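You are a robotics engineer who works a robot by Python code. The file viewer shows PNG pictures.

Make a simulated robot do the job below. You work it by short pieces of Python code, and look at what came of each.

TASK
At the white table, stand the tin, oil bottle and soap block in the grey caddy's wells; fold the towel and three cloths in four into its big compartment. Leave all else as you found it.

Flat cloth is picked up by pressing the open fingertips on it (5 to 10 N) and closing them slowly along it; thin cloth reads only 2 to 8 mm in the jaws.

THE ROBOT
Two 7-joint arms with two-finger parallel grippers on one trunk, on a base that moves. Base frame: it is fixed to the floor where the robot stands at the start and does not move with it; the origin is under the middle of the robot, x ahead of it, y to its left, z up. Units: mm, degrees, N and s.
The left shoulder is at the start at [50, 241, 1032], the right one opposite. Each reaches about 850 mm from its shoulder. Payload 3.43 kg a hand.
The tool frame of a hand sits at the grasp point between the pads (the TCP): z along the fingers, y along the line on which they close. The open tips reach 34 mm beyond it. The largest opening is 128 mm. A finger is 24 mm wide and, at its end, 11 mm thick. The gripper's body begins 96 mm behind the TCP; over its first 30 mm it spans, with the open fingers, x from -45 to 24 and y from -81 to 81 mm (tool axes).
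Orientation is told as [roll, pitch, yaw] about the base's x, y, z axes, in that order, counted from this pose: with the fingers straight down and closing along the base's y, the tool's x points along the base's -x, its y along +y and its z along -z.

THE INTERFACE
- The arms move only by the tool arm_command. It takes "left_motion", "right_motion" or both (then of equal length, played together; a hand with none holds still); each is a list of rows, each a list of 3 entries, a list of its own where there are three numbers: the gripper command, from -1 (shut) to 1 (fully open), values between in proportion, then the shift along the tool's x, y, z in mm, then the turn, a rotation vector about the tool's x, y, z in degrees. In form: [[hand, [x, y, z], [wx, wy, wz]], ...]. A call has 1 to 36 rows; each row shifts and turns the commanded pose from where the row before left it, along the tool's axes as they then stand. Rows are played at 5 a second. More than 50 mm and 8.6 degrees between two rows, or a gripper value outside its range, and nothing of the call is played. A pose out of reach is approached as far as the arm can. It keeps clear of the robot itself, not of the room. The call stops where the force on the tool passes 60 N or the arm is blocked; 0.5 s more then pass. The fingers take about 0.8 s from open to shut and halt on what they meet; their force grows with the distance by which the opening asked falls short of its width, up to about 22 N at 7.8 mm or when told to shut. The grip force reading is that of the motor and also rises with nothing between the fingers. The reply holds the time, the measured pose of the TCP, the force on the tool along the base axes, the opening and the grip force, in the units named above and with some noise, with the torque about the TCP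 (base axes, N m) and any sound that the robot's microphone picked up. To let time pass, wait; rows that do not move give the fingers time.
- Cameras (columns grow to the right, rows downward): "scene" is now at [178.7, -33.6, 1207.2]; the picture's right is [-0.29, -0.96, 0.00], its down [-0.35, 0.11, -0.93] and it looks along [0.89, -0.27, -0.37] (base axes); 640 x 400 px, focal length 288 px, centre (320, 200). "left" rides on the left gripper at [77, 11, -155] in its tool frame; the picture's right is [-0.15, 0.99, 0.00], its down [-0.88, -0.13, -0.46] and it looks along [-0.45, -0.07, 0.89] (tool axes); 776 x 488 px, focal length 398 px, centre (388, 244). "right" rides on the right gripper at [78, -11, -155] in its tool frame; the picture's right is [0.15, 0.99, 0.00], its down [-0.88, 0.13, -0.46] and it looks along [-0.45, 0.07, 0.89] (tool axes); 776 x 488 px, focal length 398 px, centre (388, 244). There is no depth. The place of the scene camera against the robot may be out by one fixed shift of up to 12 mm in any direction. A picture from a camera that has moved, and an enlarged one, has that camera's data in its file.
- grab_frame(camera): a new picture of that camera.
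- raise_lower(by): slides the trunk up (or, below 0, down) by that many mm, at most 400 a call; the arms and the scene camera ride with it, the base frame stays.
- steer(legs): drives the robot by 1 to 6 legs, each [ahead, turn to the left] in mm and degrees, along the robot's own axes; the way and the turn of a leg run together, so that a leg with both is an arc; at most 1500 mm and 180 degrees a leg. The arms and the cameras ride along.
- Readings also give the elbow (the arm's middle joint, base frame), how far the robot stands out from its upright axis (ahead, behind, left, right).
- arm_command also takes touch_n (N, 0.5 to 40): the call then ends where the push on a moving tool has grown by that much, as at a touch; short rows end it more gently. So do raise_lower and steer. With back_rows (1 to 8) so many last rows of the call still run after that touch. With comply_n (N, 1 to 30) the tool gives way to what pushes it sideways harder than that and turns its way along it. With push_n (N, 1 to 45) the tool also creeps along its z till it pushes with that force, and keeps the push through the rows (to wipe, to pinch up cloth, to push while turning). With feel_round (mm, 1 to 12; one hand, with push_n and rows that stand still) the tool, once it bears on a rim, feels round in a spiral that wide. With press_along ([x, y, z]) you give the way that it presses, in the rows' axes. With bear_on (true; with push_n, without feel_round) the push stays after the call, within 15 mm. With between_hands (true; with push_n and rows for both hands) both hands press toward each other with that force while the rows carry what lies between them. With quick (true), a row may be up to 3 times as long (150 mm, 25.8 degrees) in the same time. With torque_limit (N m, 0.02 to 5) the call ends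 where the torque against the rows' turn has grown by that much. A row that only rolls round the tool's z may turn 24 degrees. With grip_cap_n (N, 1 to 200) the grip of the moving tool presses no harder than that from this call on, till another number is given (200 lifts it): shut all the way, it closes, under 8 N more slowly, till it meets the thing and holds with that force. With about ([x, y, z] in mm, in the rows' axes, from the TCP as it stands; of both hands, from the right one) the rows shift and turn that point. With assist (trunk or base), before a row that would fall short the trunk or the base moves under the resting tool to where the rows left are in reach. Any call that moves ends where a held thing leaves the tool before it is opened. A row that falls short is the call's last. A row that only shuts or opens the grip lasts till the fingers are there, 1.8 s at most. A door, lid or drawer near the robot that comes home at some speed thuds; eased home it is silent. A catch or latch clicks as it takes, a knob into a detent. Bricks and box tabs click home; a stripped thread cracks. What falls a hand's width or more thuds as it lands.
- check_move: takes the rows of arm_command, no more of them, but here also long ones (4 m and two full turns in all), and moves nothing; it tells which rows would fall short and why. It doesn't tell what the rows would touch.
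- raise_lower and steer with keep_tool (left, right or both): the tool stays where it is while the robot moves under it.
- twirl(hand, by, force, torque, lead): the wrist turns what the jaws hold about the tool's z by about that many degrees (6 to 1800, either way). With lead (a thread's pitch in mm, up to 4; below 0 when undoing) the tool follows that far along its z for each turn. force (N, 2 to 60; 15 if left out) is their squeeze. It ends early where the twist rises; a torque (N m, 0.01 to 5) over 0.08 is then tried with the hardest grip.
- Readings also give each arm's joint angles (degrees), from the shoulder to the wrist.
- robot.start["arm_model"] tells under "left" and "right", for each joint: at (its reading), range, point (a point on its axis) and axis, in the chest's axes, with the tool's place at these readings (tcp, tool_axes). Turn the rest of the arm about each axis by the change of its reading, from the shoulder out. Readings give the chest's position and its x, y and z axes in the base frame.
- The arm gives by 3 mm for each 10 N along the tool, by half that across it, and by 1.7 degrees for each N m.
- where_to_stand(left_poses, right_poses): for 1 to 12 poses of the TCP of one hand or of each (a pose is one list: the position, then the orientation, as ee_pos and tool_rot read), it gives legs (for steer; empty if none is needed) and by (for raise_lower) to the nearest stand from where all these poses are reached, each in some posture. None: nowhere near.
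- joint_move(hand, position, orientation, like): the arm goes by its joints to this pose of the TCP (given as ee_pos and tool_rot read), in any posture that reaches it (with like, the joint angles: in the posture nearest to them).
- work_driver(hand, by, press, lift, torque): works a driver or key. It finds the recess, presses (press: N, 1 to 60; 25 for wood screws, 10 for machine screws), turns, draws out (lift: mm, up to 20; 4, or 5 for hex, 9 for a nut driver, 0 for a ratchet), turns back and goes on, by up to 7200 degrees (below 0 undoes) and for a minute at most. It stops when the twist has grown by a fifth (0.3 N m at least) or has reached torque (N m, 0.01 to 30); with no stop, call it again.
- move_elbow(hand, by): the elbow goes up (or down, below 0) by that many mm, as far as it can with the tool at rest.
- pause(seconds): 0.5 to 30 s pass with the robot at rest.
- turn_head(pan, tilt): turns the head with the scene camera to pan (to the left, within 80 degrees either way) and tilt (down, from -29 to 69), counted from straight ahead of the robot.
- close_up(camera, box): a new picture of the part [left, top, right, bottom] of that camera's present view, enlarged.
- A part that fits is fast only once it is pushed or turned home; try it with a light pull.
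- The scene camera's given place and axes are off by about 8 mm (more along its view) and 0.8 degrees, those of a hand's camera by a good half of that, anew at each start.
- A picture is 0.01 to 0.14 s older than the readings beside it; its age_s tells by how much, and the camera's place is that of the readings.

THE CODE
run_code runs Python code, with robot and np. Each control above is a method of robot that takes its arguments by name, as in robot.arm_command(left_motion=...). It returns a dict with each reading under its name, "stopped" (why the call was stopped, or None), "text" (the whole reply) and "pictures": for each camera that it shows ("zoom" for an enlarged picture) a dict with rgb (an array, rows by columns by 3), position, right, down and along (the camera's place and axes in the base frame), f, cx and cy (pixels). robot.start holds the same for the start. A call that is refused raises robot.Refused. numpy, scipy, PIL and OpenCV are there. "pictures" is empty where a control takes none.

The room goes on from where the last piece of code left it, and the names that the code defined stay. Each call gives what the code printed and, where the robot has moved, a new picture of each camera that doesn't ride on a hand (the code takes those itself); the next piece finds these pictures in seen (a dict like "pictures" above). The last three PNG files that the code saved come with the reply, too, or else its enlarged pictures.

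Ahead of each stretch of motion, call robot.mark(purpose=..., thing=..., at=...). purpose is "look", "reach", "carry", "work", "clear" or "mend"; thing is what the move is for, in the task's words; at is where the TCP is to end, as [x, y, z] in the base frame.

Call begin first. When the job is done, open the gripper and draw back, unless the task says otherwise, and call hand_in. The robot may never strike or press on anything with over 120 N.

Request:
begin()

```text
The code runs in /workdir/runs/start0.
clock: 0.0
left_ee_pos: [486.5, 104.7, 944.9]
left_tool_rot: [-0.1, 0.0, 0.1]
left_ft_force: [0.0, 0.0, 0.0]
left_torque: [0.0, 0.0, 0.0]
left_width: 127.9
left_grasp_force: 0.0
left_joint angles: [110.6, 24.6, -92.6, 83.7, 108.1, -97.9, 60.1]
left_elbow: [322.0, 352.1, 1133.0]
right_ee_pos: [383.3, -216.9, 918.4]
right_tool_rot: [0.0, 0.1, -0.1]
right_ft_force: [0.0, 0.0, 0.0]
right_torque: [0.0, 0.0, 0.0]
right_width: 127.9
right_grasp_force: 0.2
right_joint angles: [111.8, 52.9, -91.9, 116.3, -71.2, 98.0, -115.4]
right_elbow: [239.0, -476.0, 1106.0]
trunk travel left (down, up): [-203.0, 198.0]
robot x, y, heading: [1.4, 0.9, -0.2]
stands out: [530.0, 280.0, 410.0, 540.0]
chest position: [-0.0, 0.0, 1031.8]
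chest axes: [[1.0, 0.0, 0.0], [0.0, 1.0, 0.0], [0.0, 0.0, 1.0]]
head pan, tilt: [-17.2, 21.7]
at 0 s; pictures: scene
```

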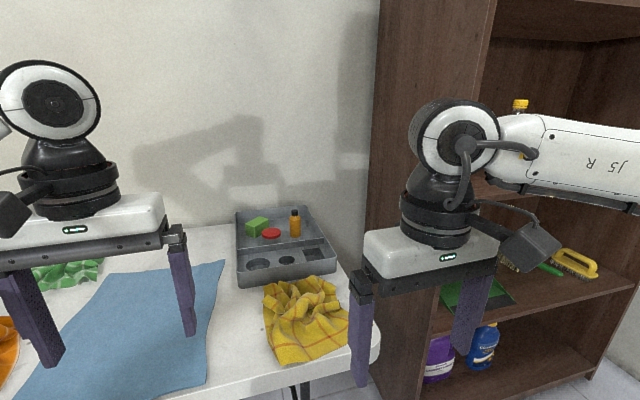

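```python
import numpy as np, cv2, os
from PIL import Image
print(robot.start.keys())
print(robot.start['arm_model'])
def save(p,name,scale=1):
    im=Image.fromarray(p['rgb'])
    if scale!=1: im=im.resize((int(im.width*scale),int(im.height*scale)),Image.LANCZOS)
    im.save(name)
for c in ['left','right']:
    r=robot.grab_frame(camera=c)
    print(r['pictures'].keys())
    p=r['pictures'][c]
    print({k:v for k,v in p.items() if k!='rgb'})
    save(p,c+'.png')
r=robot.close_up(camera='scene',box=[200,180,400,380])
p=r['pictures']['zoom']
print({k:v for k,v in p.items() if k!='rgb'},p['rgb'].shape)
save(p,'z.png')
```

```text
dict_keys(['stopped', 'text', 'clock', 'left_ee_pos', 'left_tool_rot', 'left_ft_force', 'left_torque', 'left_width', 'left_grasp_force', 'left_joint angles', 'left_elbow', 'right_ee_pos', 'right_tool_rot', 'right_ft_force', 'right_torque', 'right_width', 'right_grasp_force', 'right_joint angles', 'right_elbow', 'trunk travel left (down, up)', 'robot x, y, heading', 'stands out', 'chest position', 'chest axes', 'head pan, tilt', 'pictures', 'arm_model'])
{'left': {'at': [110.64, 24.59, -92.61, 83.73, 108.12, -97.9, 60.05], 'range': [[-66.0, 170.0], [-23.0, 147.0], [-147.0, 147.0], [2.0, 144.0], [-164.0, 164.0], [-115.0, 115.0], [-172.0, 172.0]], 'point': [[50.0, 176.7, 0.0], [50.0, 241.1, 0.0], [129.1, 279.8, 29.8], [321.9, 352.0, 101.5], [385.5, 279.9, 120.9], [486.6, 104.9, 149.1], [486.6, 104.9, 94.1]], 'axis': [[0.0, -1.0, 0.0], [-0.3525, 0.0, 0.9358], [-0.851, -0.4161, -0.3206], [0.3344, 0.0414, -0.9415], [-0.4955, 0.8576, -0.1383], [-0.8659, -0.5002, 0.0007], [0.0002, 0.001, 1.0]], 'slides': [False, False, False, False, False, False, False], 'tcp': [486.5, 104.7, -86.9], 'tool_axes': [[-1.0, -0.0011, 0.0002], [-0.0011, 1.0, -0.001], [-0.0002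, -0.001, -1.0]]}, 'right': {'at': [111.76, 52.85, -91.87, 116.25, -71.22, 97.97, -115.36], 'range': [[-66.0, 170.0], [-23.0, 147.0], [-147.0, 147.0], [2.0, 144.0], [-164.0, 164.0], [-115.0, 115.0], [-172.0, 172.0]], 'point': [[50.0, -176.8, 0.0], [50.0, -241.2, 0.0], [102.2, -315.3, 20.8], [238.9, -476.2, 74.7], [296.5, -399.3, 94.3], [383.5, -217.0, 122.6], [383.5, -217.0, 67.6]], 'axis': [[0.0, -1.0, 0.0], [0.3707, 0.0, -0.9288], [0.5608, -0.7971, 0.2238], [-0.3462, 0.0197, 0.9379], [0.4264, 0.8938, 0.1386], [-0.9026, 0.4304, 0.001], [-0.0009, 0.0004, -1.0]], 'slides': [False, False, False, False, False, False, False], 'tcp': [383.3, -216.9, -113.4], 'tool_axes': [[-1.0, 0.0025, 0.0009], [0.0025, 1.0, 0.0004], [-0.0009, 0.0004, -1.0]]}}
dict_keys(['left'])
{'position': array([ 408.8,  116.3, 1100. ]), 'right': array([ 1.469e-01,  9.892e-01, -7.000e-04]), 'down': array([ 0.8808, -0.1305,  0.4551]), 'along': array([ 0.4502, -0.0675, -0.8904]), 'f': 398.3, 'cx': 388.0, 'cy': 244.0, 'age_s': 0.029}
dict_keys(['right'])
{'position': array([ 305.6, -227.9, 1073.1]), 'right': array([-0.1426,  0.9898,  0.0013]), 'down': array([0.8817, 0.1264, 0.4546]), 'along': array([ 0.4498,  0.066 , -0.8907]), 'f': 398.3, 'cx': 388.0, 'cy': 244.0, 'age_s': 0.025}
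{'position': array([ 178.7,  -33.6, 1207.2]), 'right': array([-0.295 , -0.9555,  0.    ]), 'down': array([-0.3527,  0.1089, -0.9294]), 'along': array([ 0.888 , -0.2741, -0.3691]), 'f': 576.8, 'cx': 360.0, 'cy': 40.0, 'age_s': 0.021} (400, 640, 3)
at 0 s; pictures: left.png, right.png, z.png
```

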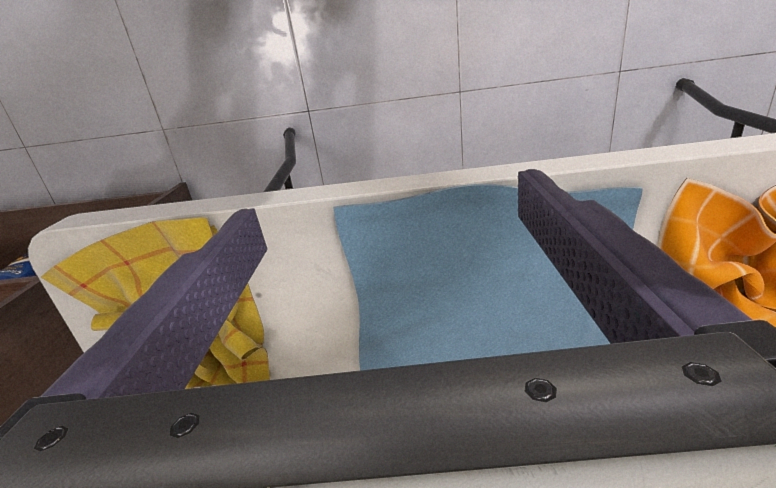

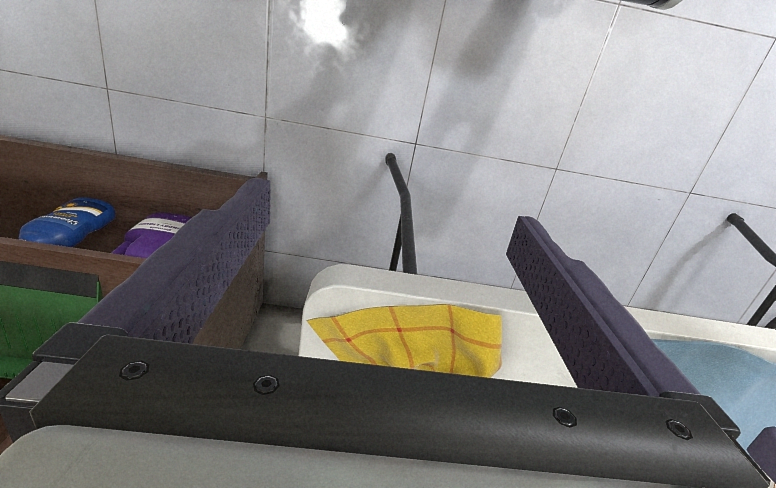

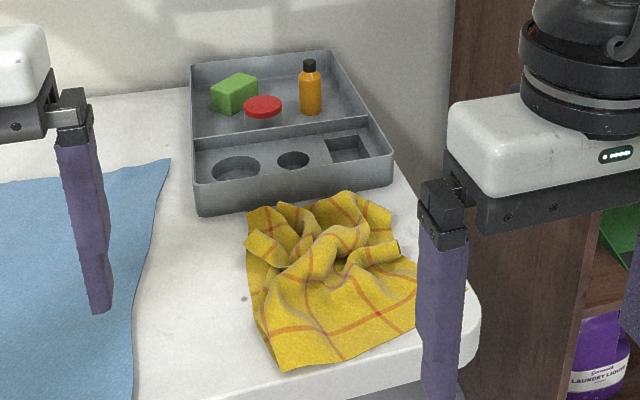

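```python
S0=robot.start['pictures']['scene']
robot.mark(purpose='look',thing='white table',at=[486,105,945])
r=robot.turn_head(pan=15,tilt=38)
print(r['text'])
p=robot.grab_frame(camera='scene')['pictures']['scene']
S1=p
print({k:v for k,v in p.items() if k!='rgb'})
save(p,'s.png',2)
```

```text
clock: 1.4
left_ee_pos: [486.5, 104.7, 944.9]
left_tool_rot: [-0.1, 0.0, 0.1]
left_ft_force: [0.0, 0.0, 0.0]
left_torque: [0.0, 0.0, 0.0]
left_width: 127.9
left_grasp_force: 0.0
left_joint angles: [110.6, 24.6, -92.6, 83.7, 108.1, -97.9, 60.1]
left_elbow: [322.0, 352.1, 1133.0]
right_ee_pos: [383.3, -216.9, 918.4]
right_tool_rot: [0.0, 0.1, -0.1]
right_ft_force: [0.0, 0.0, 0.0]
right_torque: [0.01, 0.0, 0.0]
right_width: 127.9
right_grasp_force: 0.1
right_joint angles: [111.8, 52.9, -91.9, 116.3, -71.2, 98.0, -115.4]
right_elbow: [239.0, -476.0, 1106.0]
trunk travel left (down, up): [-203.0, 198.0]
robot x, y, heading: [1.4, 0.9, -0.2]
stands out: [530.0, 280.0, 410.0, 540.0]
chest position: [-0.0, 0.0, 1031.8]
chest axes: [[1.0, 0.0, 0.0], [0.0, 1.0, 0.0], [0.0, 0.0, 1.0]]
head pan, tilt: [15.0, 38.0]
{'position': array([ 170.4,   26.9, 1175.9]), 'right': array([ 0.2593, -0.9658,  0.    ]), 'down': array([-0.5947, -0.1597, -0.788 ]), 'along': array([ 0.761 ,  0.2043, -0.6157]), 'f': 288.4, 'cx': 320.0, 'cy': 200.0, 'age_s': 0.019}
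at 1 s; pictures: scene, s.png
```

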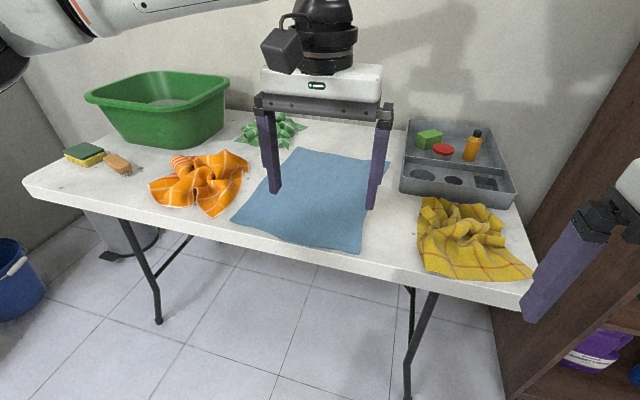

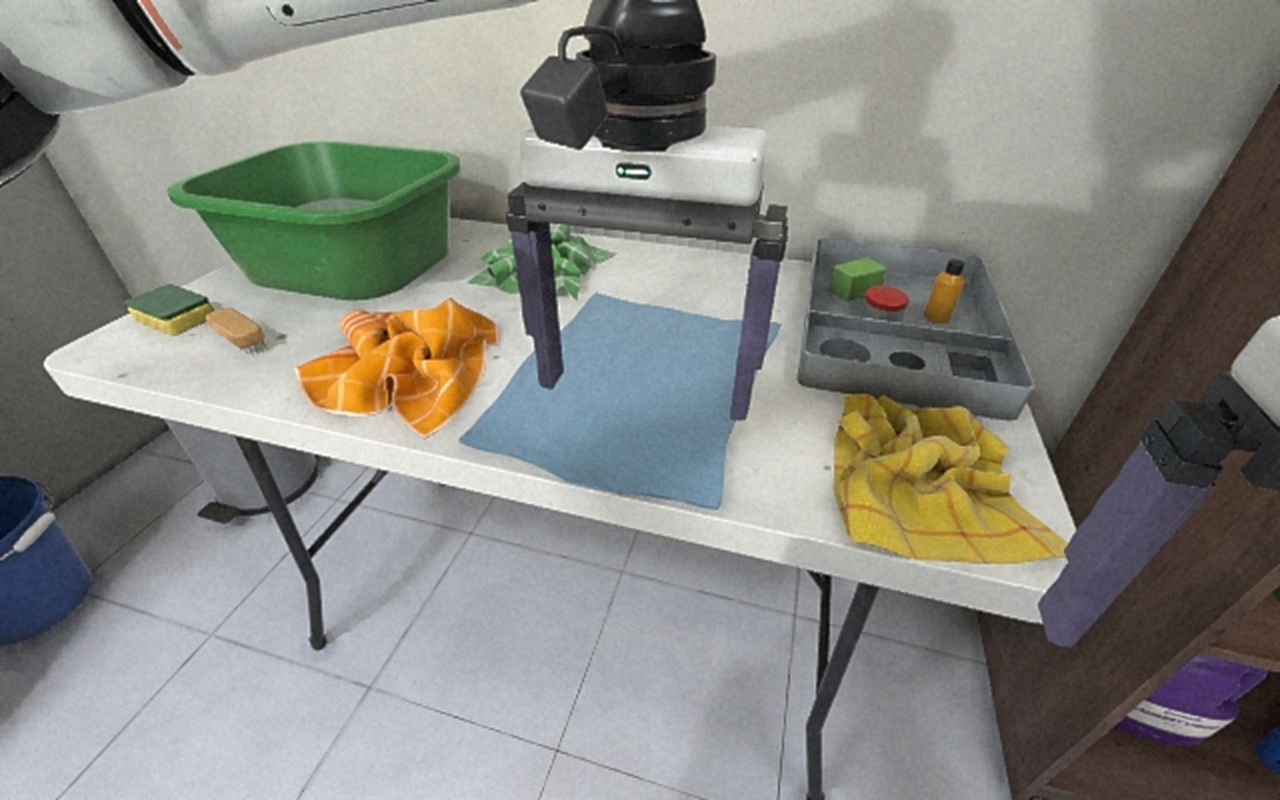

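```python
from scipy.spatial.transform import Rotation as Rot
def ray(p,u,v):
    d=np.array(p['along'])+np.array(p['right'])*(u-p['cx'])/p['f']+np.array(p['down'])*(v-p['cy'])/p['f']
    return np.array(p['position'],float),d/np.linalg.norm(d)
def onz(p,u,v,z):
    o,d=ray(p,u,v); return o+d*(z-o[2])/d[2]
def proj(p,X):
    X=np.array(X,float)-p['position']
    a=X@p['along']
    return np.stack([p['cx']+p['f']*(X@p['right'])/a,p['cy']+p['f']*(X@p['down'])/a],-1)
def tri(obs):
    A=np.zeros((3,3));b=np.zeros(3);rs=[]
    for p,u,v in obs:
        o,d=ray(p,u,v);M=np.eye(3)-np.outer(d,d);A+=M;b+=M@o;rs.append((o,M))
    X=np.linalg.solve(A,b)
    return X,[round(float(np.linalg.norm(M@(X-o))),1) for o,M in rs]
def zoom(cam,box,name=None):
    p=robot.close_up(camera=cam,box=[int(b) for b in box])['pictures']['zoom']
    if name: save(p,name)
    return p
L0=robot.grab_frame(camera='left')['pictures']['left']
R0=robot.grab_frame(camera='right')['pictures']['right']
Za=zoom('scene',[390,105,550,205],'za.png')
Zb=zoom('scene',[130,100,330,225],'zb.png')
Zc=zoom('scene',[400,185,560,285],'zc.png')
np.set_printoptions(precision=1,suppress=True)
print('towel near right',tri([(S1,359.5,254),(L0,334,207)]))
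print('towel near left',tri([(S1,230,220),(L0,643,188)]))
print('yellow corner',tri([(S1,533,276),(L0,41,278),(R0,307,319)]))
print('yellow corner',tri([(L0,41,278),(R0,307,319)]))
print('orange',tri([(S1,213,218),(L0,686,178)]))
```

```text
towel near right (array([531. ,  49.5, 773.8]), [0.5, 0.5])
towel near left (array([551.9, 318.9, 774.9]), [3.2, 3.2])
yellow corner (array([ 574.2, -267.2,  748.3]), [12.1, 4.2, 9.2])
yellow corner (array([ 572.2, -274.3,  744.2]), [2.7, 2.7])
orange (array([548.8, 355.9, 773.6]), [4.2, 4.2])
at 1 s; pictures: za.png, zb.png, zc.png
```

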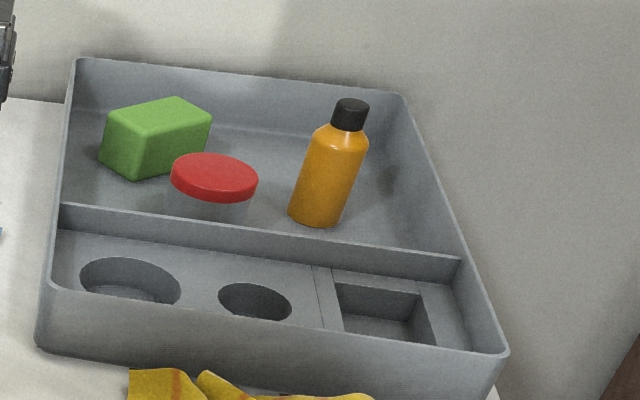

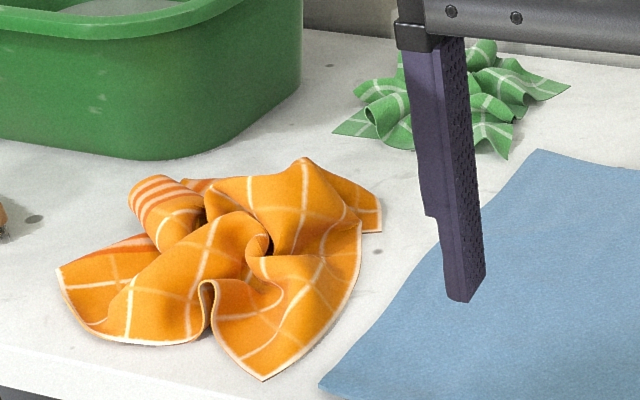

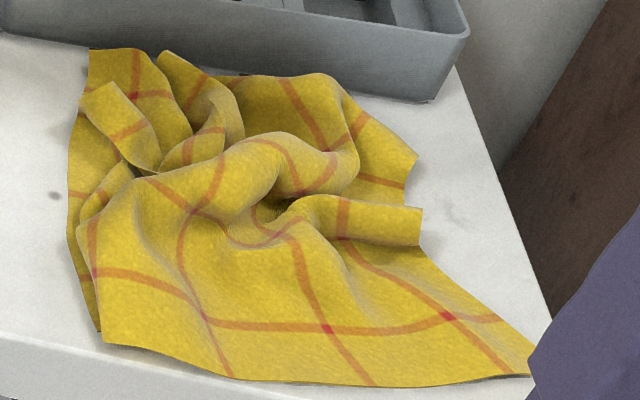

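```python
def crop(p,box,name,s=4):
    im=Image.fromarray(p['rgb']).crop(box); im=im.resize((im.width*s,im.height*s),Image.BICUBIC); im.save(name)
La=zoom('left',[0,150,388,394],'la.png')
Lb=zoom('left',[388,100,776,344],'lb.png')
Ra=zoom('right',[280,240,540,403],'ra.png')
```

```text
at 1 s; pictures: la.png, lb.png, ra.png
```

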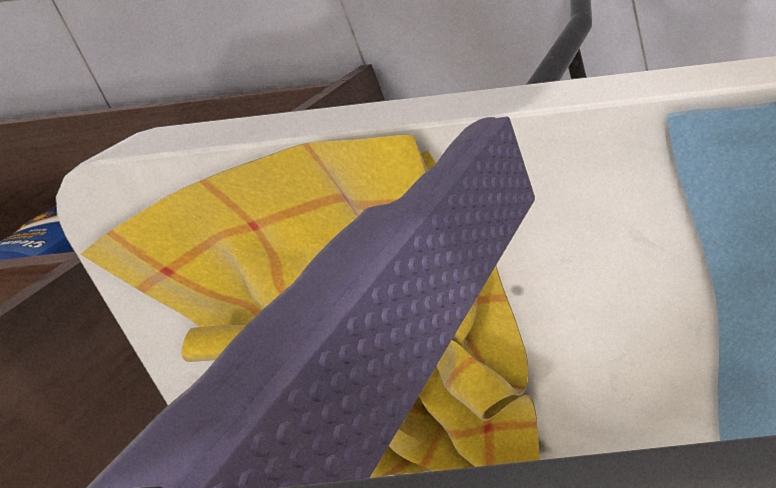

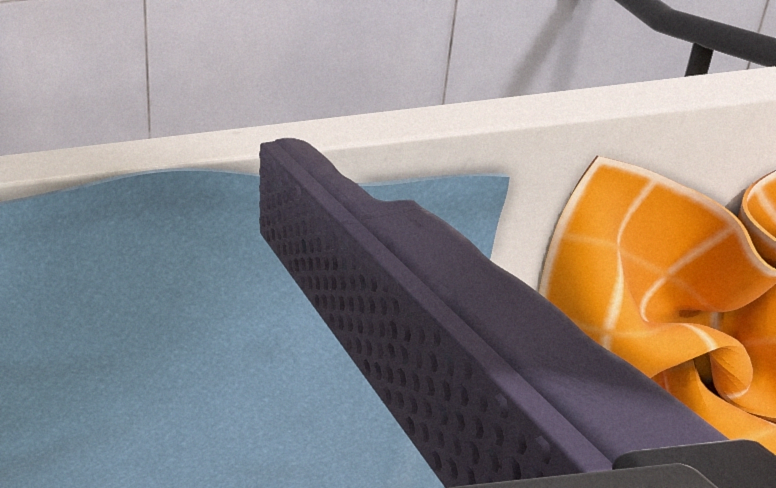

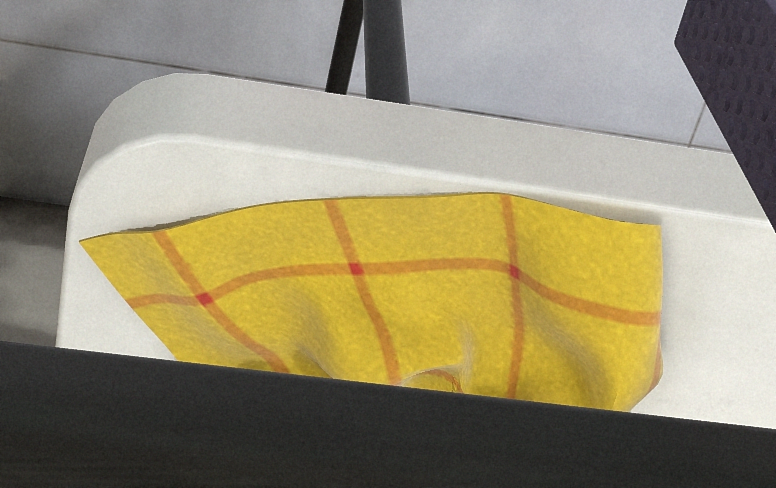

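```python
for n,a,b,c in [('x1',(167,272),(206,298),(447,315)),('x2',(253,226),(356,268),(327,329)),('c',(82,255),(80,240),None),('c2',(414,135),(661,226),(105,343))]:
    print(n,'LR',tri([(La,*a),(Ra,*b)]))
    if c: print(n,'LS',tri([(La,*a),(Zc,*c)]),'RS',tri([(Ra,*b),(Zc,*c)]))
print('spot',tri([(La,517,290),(Zc,55,195)]))
print('towel',tri([(Lb,510,177),(Zb,319,385)]),tri([(Lb,597,156),(Zb,263,380)]))
def ortho(p,z,x0,x1,y0,y1,s=1.0,grid=50):
    # natural view: up=+x, left=+y
    xs=np.arange(x1,x0,-1/s); ys=np.arange(y1,y0,-1/s)
    Y,X=np.meshgrid(ys,xs)
    P=np.stack([X,Y,np.full_like(X,z)],-1)
    uv=proj(p,P).astype(np.float32)
    a=(P-p['position'])@p['along']
    uv[a<=0]=-10
    im=cv2.remap(p['rgb'],uv[...,0]-0.5,uv[...,1]-0.5,cv2.INTER_CUBIC)
    if grid:
        ov=im.copy()
        for x in np.arange(np.ceil(x0/grid)*grid,x1,grid):
            r=int((x1-x)*s); cv2.line(ov,(0,r),(im.shape[1],r),(0,0,0),1)
        for y in np.arange(np.ceil(y0/grid)*grid,y1,grid):
            c=int((y1-y)*s); cv2.line(ov,(c,0),(c,im.shape[0]),(0,0,0),1)
        im=cv2.addWeighted(im,0.78,ov,0.22,0)
        for x in np.arange(np.ceil(x0/grid)*grid,x1,grid):
            r=int((x1-x)*s); cv2.putText(im,str(int(x)),(2,r-2),0,0.4,(255,0,255),1)
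        for y in np.arange(np.ceil(y0/grid)*grid,y1,grid):
            c=int((y1-y)*s); cv2.putText(im,str(int(y)),(c+2,12),0,0.4,(255,0,255),1)
    return im
Image.fromarray(ortho(S1,755,450,1250,-450,1100,0.9,100)).save('o.png')
```

```text
x1 LR (array([ 585.2, -228.5,  751.9]), [1.7, 1.7])
x1 LS (array([ 578.7, -213.4,  771.3]), [2.1, 2.1]) RS (array([ 593.3, -226.8,  750.1]), [6.7, 6.7])
x2 LR (array([ 569.2, -178.1,  745.6]), [1.1, 1.1])
x2 LS (array([ 562.2, -163.7,  766.1]), [1.6, 1.6]) RS (array([ 578.2, -175.6,  742.5]), [6.2, 6.2])
c LR (array([ 572.2, -274.1,  744.9]), [1.9, 1.9])
c2 LR (array([533.6, -78.6, 747.5]), [0.4, 0.4])
c2 LS (array([526.4, -67.8, 769.2]), [1.4, 1.4]) RS (array([542.1, -75. , 744.9]), [5.3, 5.3])
spot (array([614.2, -45.9, 769.8]), [1.1, 1.1])
towel (array([553.6, 321. , 771.9]), [3.4, 3.4]) (array([551.1, 360.3, 768.4]), [4.5, 4.5])
at 1 s; pictures: o.png
```

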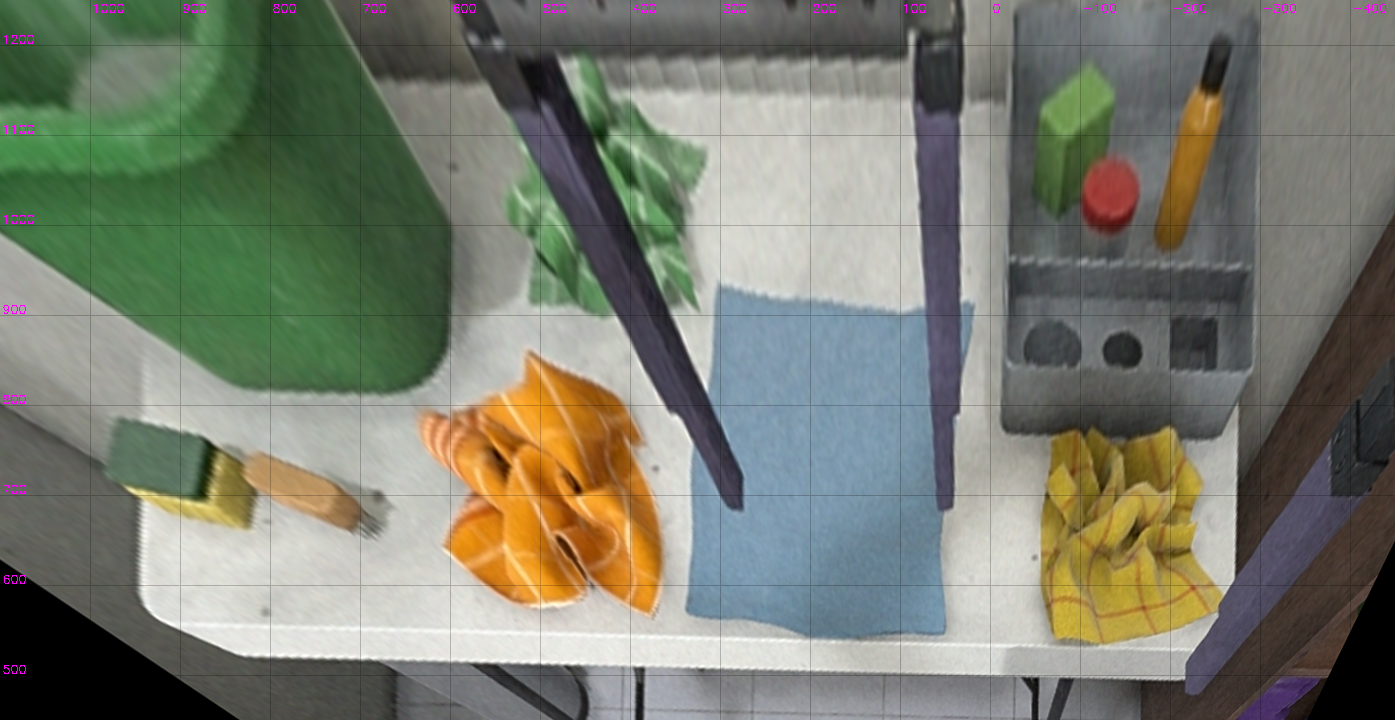

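```python
import time
print('leg R',onz(S1,408,398,0),onz(R0,391,158,0),onz(L0,290,131,0))
print('leg L',onz(S1,159,323,0),onz(R0,733,218,0),onz(L0,684,85,0))
print('shelf foot',onz(R0,265,173,0),onz(L0,186,184,0),onz(R0,264,305,0),onz(R0,0,140,0))
print('base bit',onz(R0,660,8,0),onz(R0,660,8,100))
print('leg bend',tri([(R0,405,200),(L0,290,160),(S1,408,360)]))
for z in (740,750):
  print(z,[onz(Za,*q,z) for q in [(35,350)]],onz(Zc,440,102,z))
for pose in ([830,-150,800,0,0,0],[1000,-200,800,0,0,0],[1040,-90,780,0,0,0]):
    print(robot.where_to_stand(right_poses=[pose]))
```

```text
leg R [ 609.4 -176.5    0. ] [ 585.9 -177.8    0. ] [ 586.  -179.2    0. ]
leg L [618.4 861.3   0. ] [619.2 840.4   0. ] [621.9 854.4   0. ]
shelf foot [ 677.1 -517.3    0. ] [ 687.7 -514.3    0. ] [1127.4 -518.9    0. ] [  686.1 -1216.7     0. ]
base bit [148.1 389.6   0. ] [162.8 332.1 100. ]
leg bend (array([ 617.9, -137. ,  230.2]), [6.7, 8.1, 10.4])
740 [array([790.9, -13.6, 740. ])] [ 786.1 -269.3  740. ]
750 [array([776.7, -12.7, 750. ])] [ 772.  -262.5  750. ]
{'stopped': None, 'text': 'legs: [[300.0, 0.0]]\nby: 0.0', 'legs': [[300.0, 0.0]], 'by': 0.0, 'pictures': {}}
{'stopped': None, 'text': 'legs: [[300.0, 0.0], [0.0, 60.0]]\nby: 0.0', 'legs': [[300.0, 0.0], [0.0, 60.0]], 'by': 0.0, 'pictures': {}}
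{'stopped': None, 'text': 'legs: [[300.0, 0.0], [0.0, 60.0]]\nby: 0.0', 'legs': [[300.0, 0.0], [0.0, 60.0]], 'by': 0.0, 'pictures': {}}
at 1 s; pictures: scene
```

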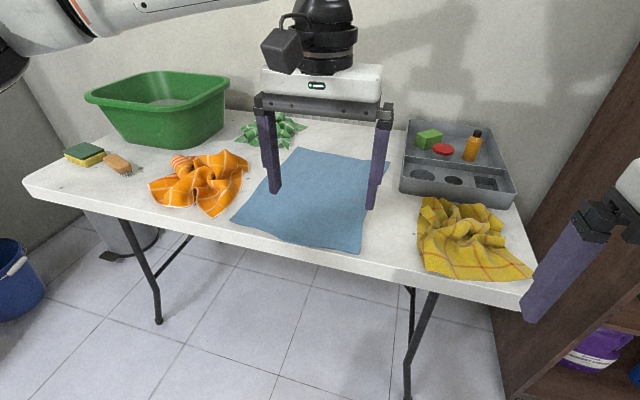

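```python
robot.mark(purpose='look',thing='white table',at=[486,105,945])
r=robot.turn_head(pan=0,tilt=56)
S2=robot.grab_frame(camera='scene')['pictures']['scene']
print({k:v for k,v in S2.items() if k!='rgb'})
save(S2,'s.png',2)
```

```text
{'position': array([ 153.7,    0. , 1146.4]), 'right': array([ 0., -1.,  0.]), 'down': array([-0.8, -0. , -0.6]), 'along': array([ 0.6,  0. , -0.8]), 'f': 288.4, 'cx': 320.0, 'cy': 200.0, 'age_s': 0.024}
at 3 s; pictures: scene, s.png
```

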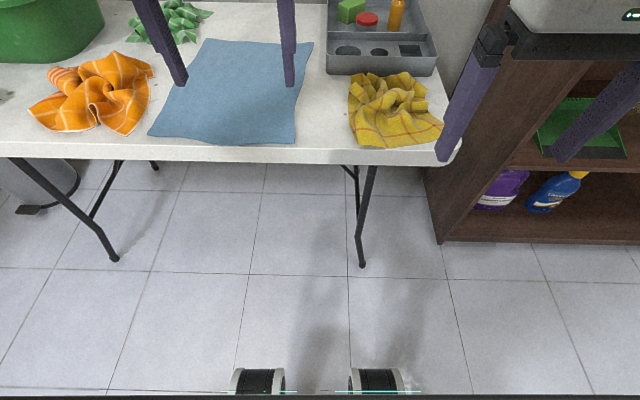

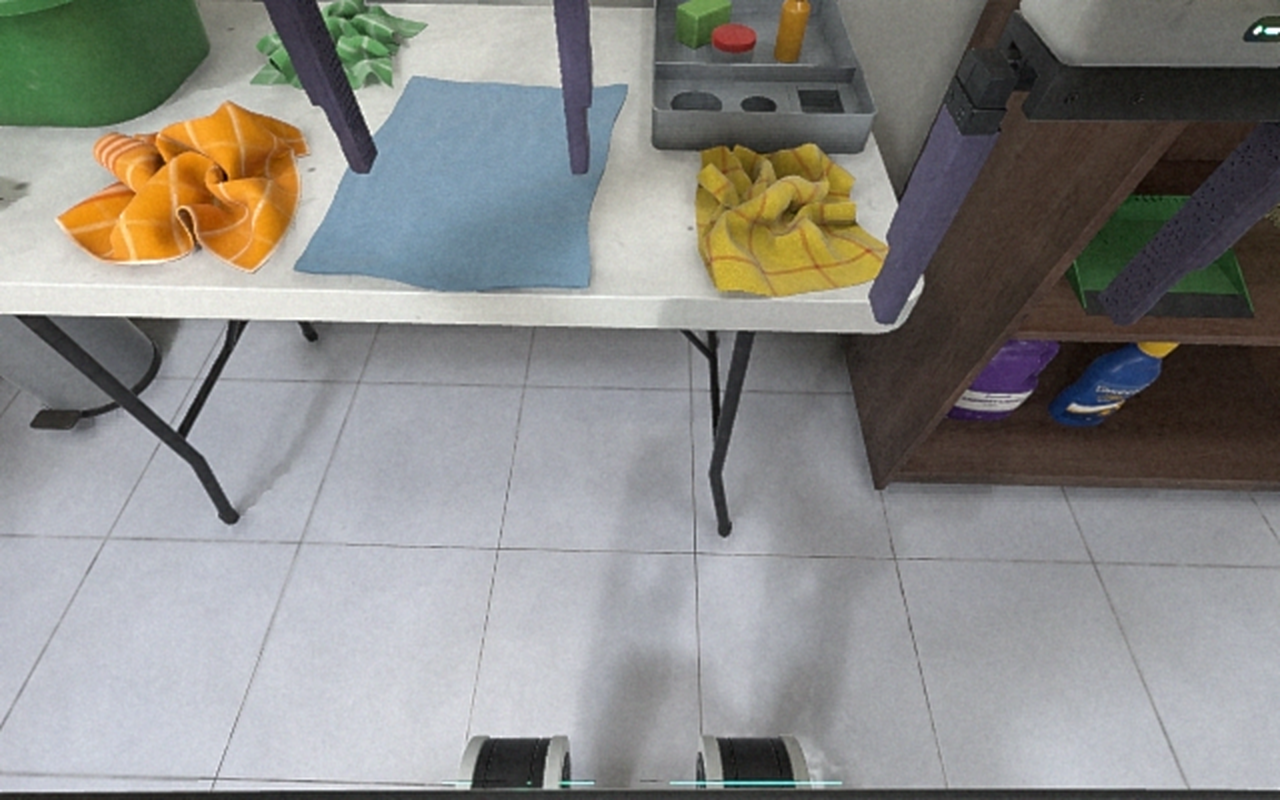

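```python
np.set_printoptions(precision=2,suppress=True)
R0m=np.diag([-1.,1,-1])
def RM(rpy): return Rot.from_euler('xyz',rpy,degrees=True).as_matrix()@R0m
def RPY(R): return Rot.from_matrix(R@R0m.T).as_euler('xyz',degrees=True)
ST={}
def upd(r):
    for k,v in r.items():
        if k not in('pictures','text'): ST[k]=v
    return r
upd(robot.start)
def show(r=None,h=('left','right')):
    if r is not None: upd(r); print('stopped:',r.get('stopped'))
    for s in h:
        print(s,ST[s+'_ee_pos'],ST[s+'_tool_rot'],'F',ST[s+'_ft_force'],'w',ST[s+'_width'],'g',ST[s+'_grasp_force'],'q',ST[s+'_joint angles'],'elb',ST[s+'_elbow'])
    print('t',ST['clock'],'chest',ST['chest position'])
robot.mark(purpose='reach',thing='tin',at=[723,-67,918])
r=robot.steer(legs=[[191,47.6],[191,-47.6]])
print(r['text']); upd(r)
S3=robot.grab_frame(camera='scene')['pictures']['scene']
L3=robot.grab_frame(camera='left')['pictures']['left']
R3=robot.grab_frame(camera='right')['pictures']['right']
save(S3,'s.png',2);save(L3,'l.png');save(R3,'r.png')
```

```text
clock: 7.3
left_ee_pos: [819.2, 263.3, 944.6]
left_tool_rot: [0.0, 0.0, 1.0]
left_ft_force: [0.7, -0.9, 1.0]
left_torque: [-0.04, 0.06, -0.12]
left_width: 127.9
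left_grasp_force: 0.0
left_joint angles: [110.5, 24.6, -92.5, 83.9, 108.0, -98.0, 60.1]
left_elbow: [651.0, 508.0, 1133.1]
right_ee_pos: [721.7, -60.2, 918.2]
right_tool_rot: [0.1, 0.0, 0.8]
right_ft_force: [0.2, -0.5, -1.0]
right_torque: [0.05, 0.05, -0.11]
right_width: 127.9
right_grasp_force: 0.1
right_joint angles: [111.6, 52.9, -91.8, 116.3, -71.3, 98.0, -115.4]
right_elbow: [581.0, -322.0, 1106.0]
trunk travel left (down, up): [-203.0, 198.0]
robot x, y, heading: [334.0, 147.8, 0.8]
stands out: [530.0, 280.0, 410.0, 540.0]
chest position: [334.8, 150.8, 1031.8]
chest axes: [[0.9999, 0.0162, 0.0003], [-0.0162, 0.9999, -0.0001], [-0.0003, 0.0001, 1.0]]
head pan, tilt: [0.0, 55.9]
at 7 s; pictures: scene, s.png, l.png, r.png
```

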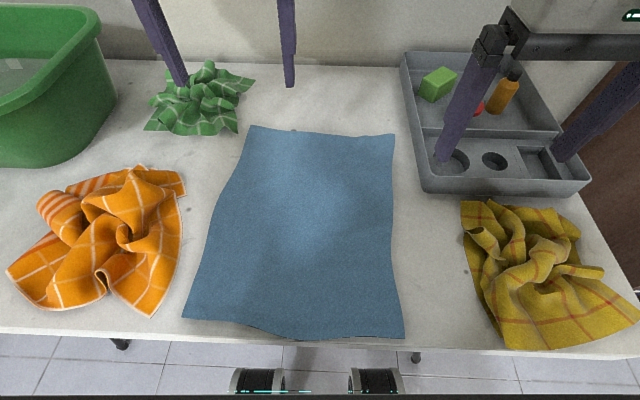

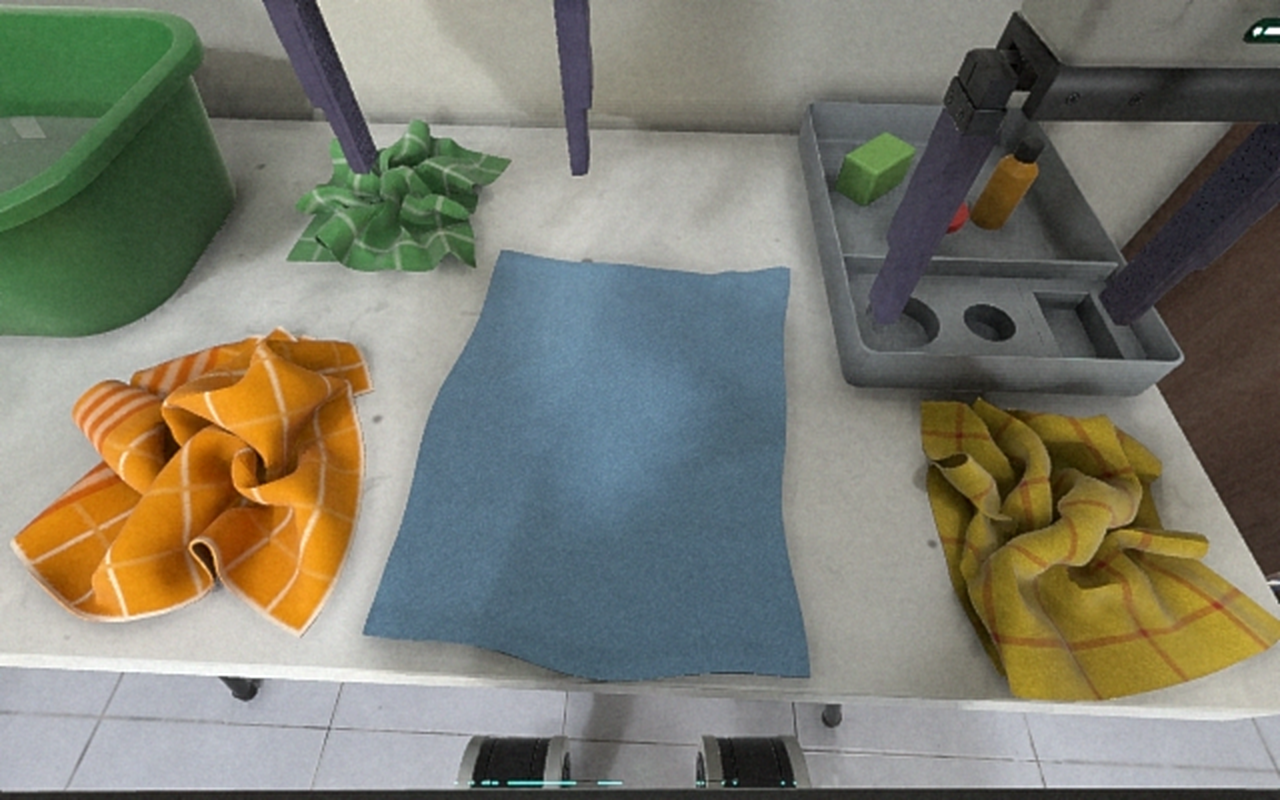

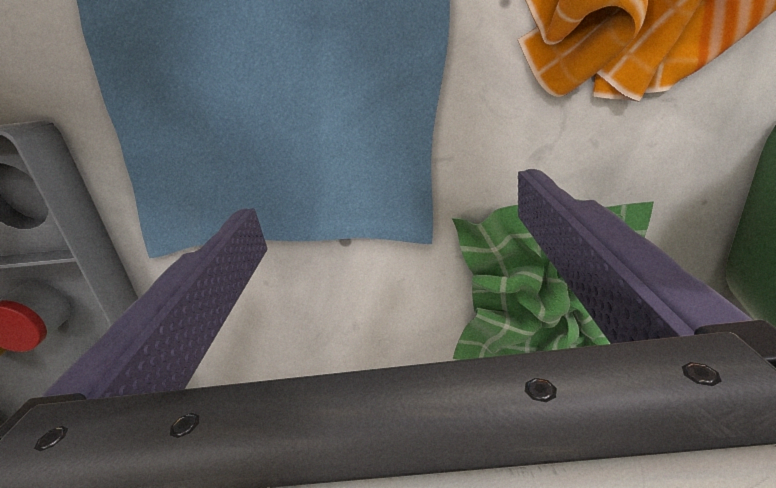

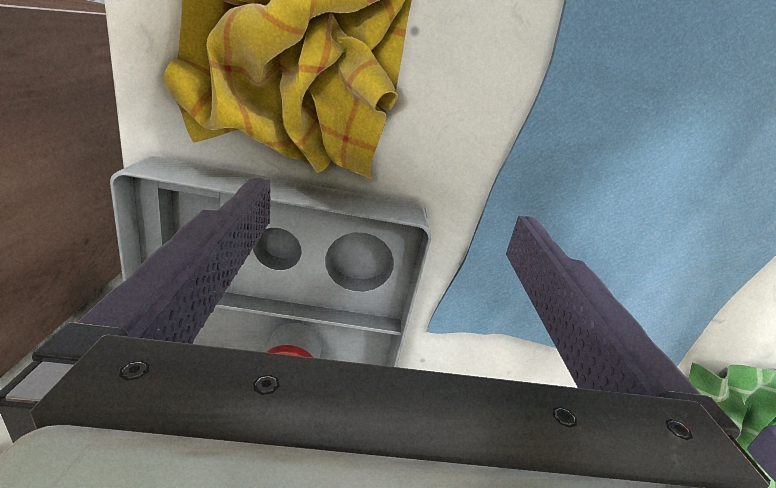

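```python
from scipy.optimize import least_squares
def h2(d): return {k:(v[0]/2,v[1]/2) for k,v in d.items()}
OBS=[]  # (picture, cam, heading, dict)
OBS.append((S3,'scene',h2(dict(bFL=(501,251),bFR=(790,268),bNL=(363,633),bNR=(810,677),sA=(932,544),sB=(377,419),sC=(588,261),gA=(287,261),gB=(476,267),gC=(511,159),oA=(301,636),oB=(11,541),oC=(373,390),x1=(1217,605),x2=(1144,604),yc=(921,403),x3=(962,435)))))
OBS.append((L3,'left',dict(bFL=(433,244),bFR=(150,257),sC=(346,241),sB=(505,2),gA=(654,202),gB=(453,219),oC=(519,39))))
OBS.append((R3,'right',dict(bFR=(427,331),sA=(414,31),yc=(371,177),x3=(346,139),gB=(690,363))))
OBS.append((S1,'scene',h2(dict(bFL=(597,294),bFR=(780,322),bNL=(460,440),bNR=(718,508),sA=(827,468),footL=(317,644),footR=(815,796)))))
OBS.append((S2,'scene',h2(dict(bFL=(412,76),bFR=(627,85),bNL=(294,269),bNR=(589,287),sA=(691,228),oA=(254,273),oB=(56,218),gA=(250,83),gB=(393,87),gC=(428,24),footL=(230,518),footR=(724,529),shelf=(878,488)))))
OBS.append((Zb,'scene',dict(sB=(378,252),oA=(263,380),oB=(56,268),oC=(382,232),gA=(332,133),gB=(507,160),gC=(571,86),bFL=(538,149),bNL=(319,385))))
OBS.append((Zc,'scene',dict(sA=(55,195),x1=(447,315),x2=(327,329),x3=(135,96),yc=(89,48),c2=(105,343))))
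OBS.append((La,'left',dict(x1=(167,272),x2=(253,226),c=(82,255),c2=(414,135),sA=(517,290),bNR=(667,115),x3=(489,428))))
OBS.append((Lb,'left',dict(bNL=(510,177),oA=(597,156))))
OBS.append((Ra,'right',dict(x1=(206,298),x2=(356,268),c=(80,240),c2=(661,226))))
OBS.append((R0,'right',dict(footR=(391,158),footL=(733,218),shelf=(265,173))))
OBS.append((L0,'left',dict(footR=(290,131),footL=(684,85),shelf=(186,184))))
CAL={'scene':np.zeros(9),'left':np.zeros(6),'right':np.zeros(6)}
def fix(p,cam,c=None):
    c=CAL[cam] if c is None else c
    A=np.stack([p['right'],p['down'],p['along']],1).astype(float)
    U,_,Vt=np.linalg.svd(A);A=U@Vt
    pos=np.array(p['position'],float)+A@c[3:6]
    if cam=='scene': pos=pos+c[6:9]
    B=A@Rot.from_rotvec(np.radians(c[:3])).as_matrix()
    q=dict(p);q.update(position=pos,right=B[:,0],down=B[:,1],along=B[:,2]);return q
KNOWN=[] # (picture, cam, uv, X, sigma_mm)
def toolpt(r,s,t): return np.array(r[s+'_ee_pos'])+RM(r[s+'_tool_rot'])@np.array(t,float)
def BA(verbose=True,onplane=()):
    names=sorted({k for _,_,d in OBS for k in d})
    X0=[tri([(fix(p,c),*d[n]) for p,c,d in OBS if n in d])[0] for n in names]
    def res(x):
        cal={'scene':x[:9],'left':x[9:15],'right':x[15:21]}
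        P=dict(zip(names,x[22:].reshape(-1,3)));out=[]
        for p,c,d in OBS:
            q=fix(p,c,cal[c])
            sig=max(1.0,p['f']/500) if c!='scene' else max(0.6,p['f']/700)
            for n,uv in d.items(): out+=list((proj(q,P[n])-uv)/sig)
        for p,c,uv,X,sg in KNOWN:
            q=fix(p,c,cal[c]);dist=(X-q['position'])@q['along']
            out+=list((proj(q,X)-uv)*dist/p['f']/sg)
        for n in onplane: out.append((P[n][2]-x[21])/0.7)
        out.append((x[21]-TZ)/TZs)
        out+=list(x[:3]/0.6)+list(x[3:6]/np.array([5,5,8]))+list(x[6:9]/6)
        for o in (9,15): out+=list(x[o:o+3]/0.35)+list(x[o+3:o+6]/np.array([3,3,4.5]))
        return np.array(out)
    x0=np.r_[CAL['scene'],CAL['left'],CAL['right'],TZ,np.ravel(X0)]
    s=least_squares(res,x0,loss='soft_l1')
    x=s.x;CAL.update(scene=x[:9],left=x[9:15],right=x[15:21])
    P=dict(zip(names,x[22:].reshape(-1,3)))
    if verbose:
        print(CAL,'tz',x[21],'rms',np.sqrt(np.mean(s.fun**2)))
        for n in names: print(n,P[n],[np.round(proj(fix(p,c),P[n])-d[n],1).tolist() for p,c,d in OBS if n in d])
    return P
TZ=745;TZs=30
PTS=BA(onplane=('sA','sB','sC'))
for c,p in (('left',L3),('right',R3)):
    print(c,[proj(fix(p,c),toolpt(ST,c,[x,y,34])).round(1) for y in(-64,64) for x in (12,-12)])
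```

```text
{'scene': array([-0.26,  0.3 , -0.04,  1.76,  7.01,  0.33,  1.98,  0.06, -1.64]), 'left': array([-0.02, -0.13, -0.15,  1.3 ,  1.41,  3.35]), 'right': array([-0.5 , -0.14, -0.43, -0.57, -1.88, -9.92])} tz 742.7451352804034 rms 1.7974727835239803
bFL [928.31 294.27 745.06] [[0.3, -0.5], [0.0, -0.2], [-0.6, -0.4], [0.5, 0.3], [-0.7, 0.2]]
bFR [905.19  11.19 748.19] [[-0.5, -0.1], [-0.1, 0.1], [0.3, -0.2], [0.4, 0.8], [0.3, -0.4]]
bNL [564.7  328.63 749.06] [[0.0, -0.2], [-0.4, 0.2], [-0.1, -0.4], [-0.3, -0.2], [-1.0, -0.6]]
bNR [543.36  44.48 746.91] [[0.1, -0.0], [0.2, 0.5], [-0.2, -0.3], [0.3, -0.0]]
c [ 577.63 -276.63  743.05] [[0.1, -0.4], [-0.2, 0.5]]
c2 [535.15 -77.11 749.12] [[-1.6, -1.0], [-0.9, 0.1], [-0.9, -1.5]]
footL [626.37 866.02 -25.18] [[0.2, -0.6], [-0.0, 0.3], [-0.3, -0.1], [0.3, -0.5]]
footR [ 590.61 -180.71    9.72] [[-0.3, 1.7], [0.1, -0.3], [0.5, 0.4], [-0.4, 1.3]]
gA [911.94 504.8  742.74] [[-0.1, -0.4], [-0.6, -0.1], [-0.4, 0.6], [0.1, -0.4]]
gB [905.7  316.15 742.33] [[0.2, 0.3], [0.4, 0.3], [0.7, 0.1], [0.1, 0.3], [1.2, -0.2]]
gC [1087.18  307.9   740.31] [[-0.0, 0.0], [0.1, 0.0], [-0.1, -0.2]]
oA [562.77 369.95 744.57] [[0.1, 0.1], [-0.8, -0.0], [0.9, 0.9], [0.3, 0.7]]
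oB [615.28 571.48 766.32] [[0.2, 0.0], [-0.8, 0.2], [0.6, -0.1]]
oC [756.77 375.99 743.87] [[0.4, 0.3], [0.2, 0.1], [-0.5, -0.6]]
sA [631.83 -56.7  742.84] [[0.1, -0.0], [0.2, 0.2], [0.4, -0.1], [-0.3, -0.0], [0.5, 0.6], [0.6, -0.3]]
sB [729.81 365.79 742.63] [[0.4, -0.1], [0.8, -0.4], [0.6, -0.3]]
sC [915.77 208.1  742.76] [[-0.4, 0.3], [-0.5, 0.5]]
shelf [ 697.67 -532.84  -26.21] [[-0.4, 0.2], [-0.3, 0.3], [-0.4, 0.0]]
x1 [ 589.96 -229.3   751.27] [[-0.0, 0.1], [0.4, -0.1], [0.3, -0.0], [0.2, 0.2]]
x2 [ 573.53 -177.9   745.11] [[-0.2, 14.1], [0.7, -0.9], [0.9, 0.5], [-0.9, 0.4]]
x3 [717.72 -97.85 750.66] [[-1.2, 0.1], [-0.7, -0.4], [-0.3, -1.3], [-0.8, -0.2]]
yc [744.14 -71.82 757.79] [[0.3, -0.7], [0.6, -0.0], [0.1, 1.7]]
left [array([256.9, 204.4]), array([270.3, 246.4]), array([514.9, 167.9]), array([515.1, 213.7])]
right [array([269.7, 175.6]), array([269.1, 218.1]), array([511.8, 210.9]), array([499.3, 250. ])]
at 7 s; pictures: none, as the robot has not moved
```

```python
OBS[0][2].pop('x2')
for c,p,uvs in (('left',L3,[(256,209),(267,248),(519,173),(519,218)]),('right',R3,[(270,181),(270,222),(519,216),(506,254)])):
    for uv,(x,y) in zip(uvs,[(10.5,-64),(-12,-64),(10.5,64),(-12,64)]):
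        KNOWN.append((p,c,np.array(uv),toolpt(ST,c,[x,y,32]),1.2))
PTS=BA(onplane=('sA','sB','sC'),verbose=False);print(CAL,PTS['sA'],PTS['shelf'],PTS['footL'])
Zd=zoom('scene',[392,40,600,200],'zd.png')
Rb=zoom('right',[100,140,460,366],'rb.png')
Ze=zoom('scene',[410,50,530,125],'ze.png')
```

```text
{'scene': array([-0.28,  0.33, -0.08,  1.11,  6.01, -0.2 ,  2.23, -1.53, -5.95]), 'left': array([ 0.05, -0.25, -0.17,  1.11,  0.94,  6.65]), 'right': array([-0.46, -0.08, -0.45, -2.58, -2.79, -6.21])} [632.75 -58.18 739.08] [ 695.04 -531.39  -22.  ] [624.39 859.69 -23.39]
at 7 s; pictures: zd.png, rb.png, ze.png
```

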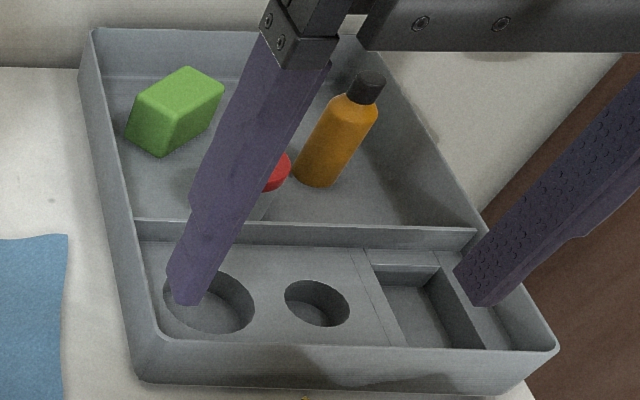

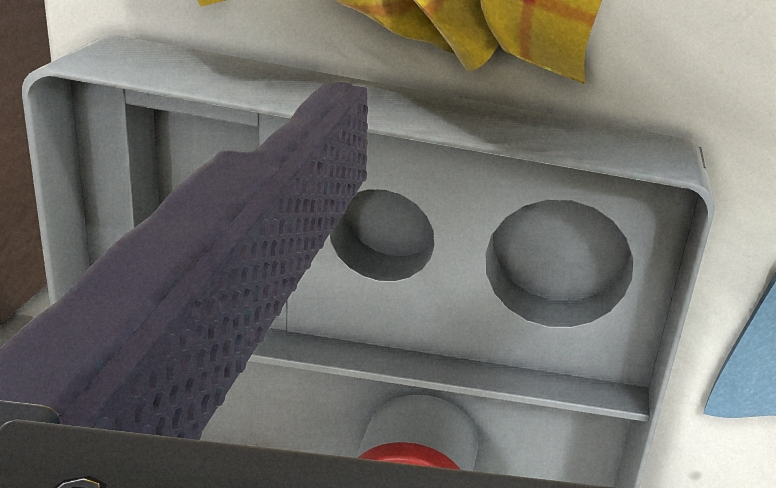

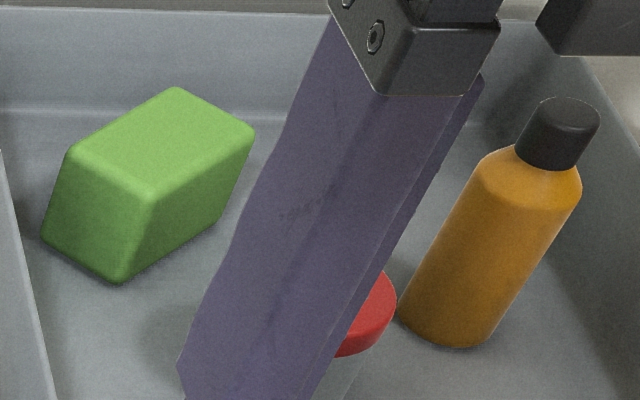

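```python
TZ=740;TZs=1.5
PTS=BA(onplane=('sA','sB','sC'),verbose=False)
fZa,fZd,fZe,fRb,fL3=fix(Za,'scene'),fix(Zd,'scene'),fix(Ze,'scene'),fix(Rb,'right'),fix(L3,'left')
print('big well',tri([(fZa,130,282),(fZd,209,301),(fRb,559,262)]))
print('small well',tri([(fZa,254,302),(fZd,317,303),(fRb,382,235)]))
print('rect far-left',tri([(fZa,334,283),(fZd,373,265)]),'far-right',tri([(fZa,422,293),(fZd,441,266)]))
print('divider L top',tri([(fZa,60,204),(fZd,134,219),(fRb,649,417)]),'R',tri([(fZa,461,257),(fZd,477,229)]))
print('rim near L',tri([(fZa,50,284),(fZd,160,336),(fRb,708,190)]),'near R',tri([(fZa,507,353),(fZd,556,349),(fRb,29,80)]))
print('rim far L',tri([(fZa,77,58),(fZd,93,29)]),'far R',tri([(fZa,402,93),(fZd,358,34)]))
print('tin top',tri([(fZa,215,171),(fL3,10,326)]))
print('bottle top',tri([(fZa,352,105),(fZe,569,115)]))
for n,a,b in [('A',(104,114),(68,152)),('B',(176,96),(177,87)),('C',(212,112),(256,130)),('D',(139,131),(153,196)),('Db',(135,180),(118,284)),('Ab',(99,160),(41,239))]:
    print('soap',n,tri([(fZa,*a),(fZe,*b)]))
for z in (743,):
    print('bottle base',onz(fZa,314,213,z),onz(fZe,445,318,z))
    print('tin base',onz(fRb,420,445,z))
    print('soap',onz(fZe,118,284,z),onz(fZe,41,239,z),onz(fZe,220,220,z))
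```

```text
big well (array([820.74, -72.37, 766.68]), [0.5, 0.5, 0.5])
small well (array([ 820.78, -146.37,  765.48]), [0.4, 0.2, 0.2])
rect far-left (array([ 856.71, -197.22,  765.86]), [0.7, 0.7]) far-right (array([ 858.86, -248.12,  764.9 ]), [0.4, 0.4])
divider L top (array([879.89, -24.87, 784.71]), [1.4, 1.2, 1.0]) R (array([ 875.02, -266.73,  784.93]), [0.1, 0.1])
rim near L (array([769.13, -21.44, 789.32]), [0.6, 1.1, 1.7]) near R (array([ 765.81, -264.89,  788.75]), [0.5, 0.8, 0.4])
rim far L (array([1115.42,  -29.92,  791.27]), [1.1, 1.1]) far R (array([1141.32, -282.13,  777.88]), [1.1, 1.1])
tin top (array([ 942.19, -124.47,  788.73]), [1.2, 1.2])
bottle top (array([ 982.19, -205.41,  830.67]), [0.3, 0.3])
soap A (array([1021.18,  -52.3 ,  787.85]), [1.2, 1.2])
soap B (array([1068.8 , -105.57,  787.01]), [0.2, 0.2])
soap C (array([1036.47, -128.43,  790.31]), [0.8, 0.8])
soap D (array([986.9 , -75.69, 793.06]), [1.0, 1.0])
soap Db (array([1000.08,  -82.22,  746.05]), [0.7, 0.7])
soap Ab (array([1027.89,  -56.2 ,  745.65]), [0.1, 0.1])
bottle base [ 990.06 -208.72  743.  ] [ 985.19 -208.14  743.  ]
tin base [ 952.66 -128.1   743.  ]
soap [1003.24  -83.34  743.  ] [1031.37  -57.46  743.  ] [1045.66 -134.21  743.  ]
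at 7 s; pictures: none, as the robot has not moved
```

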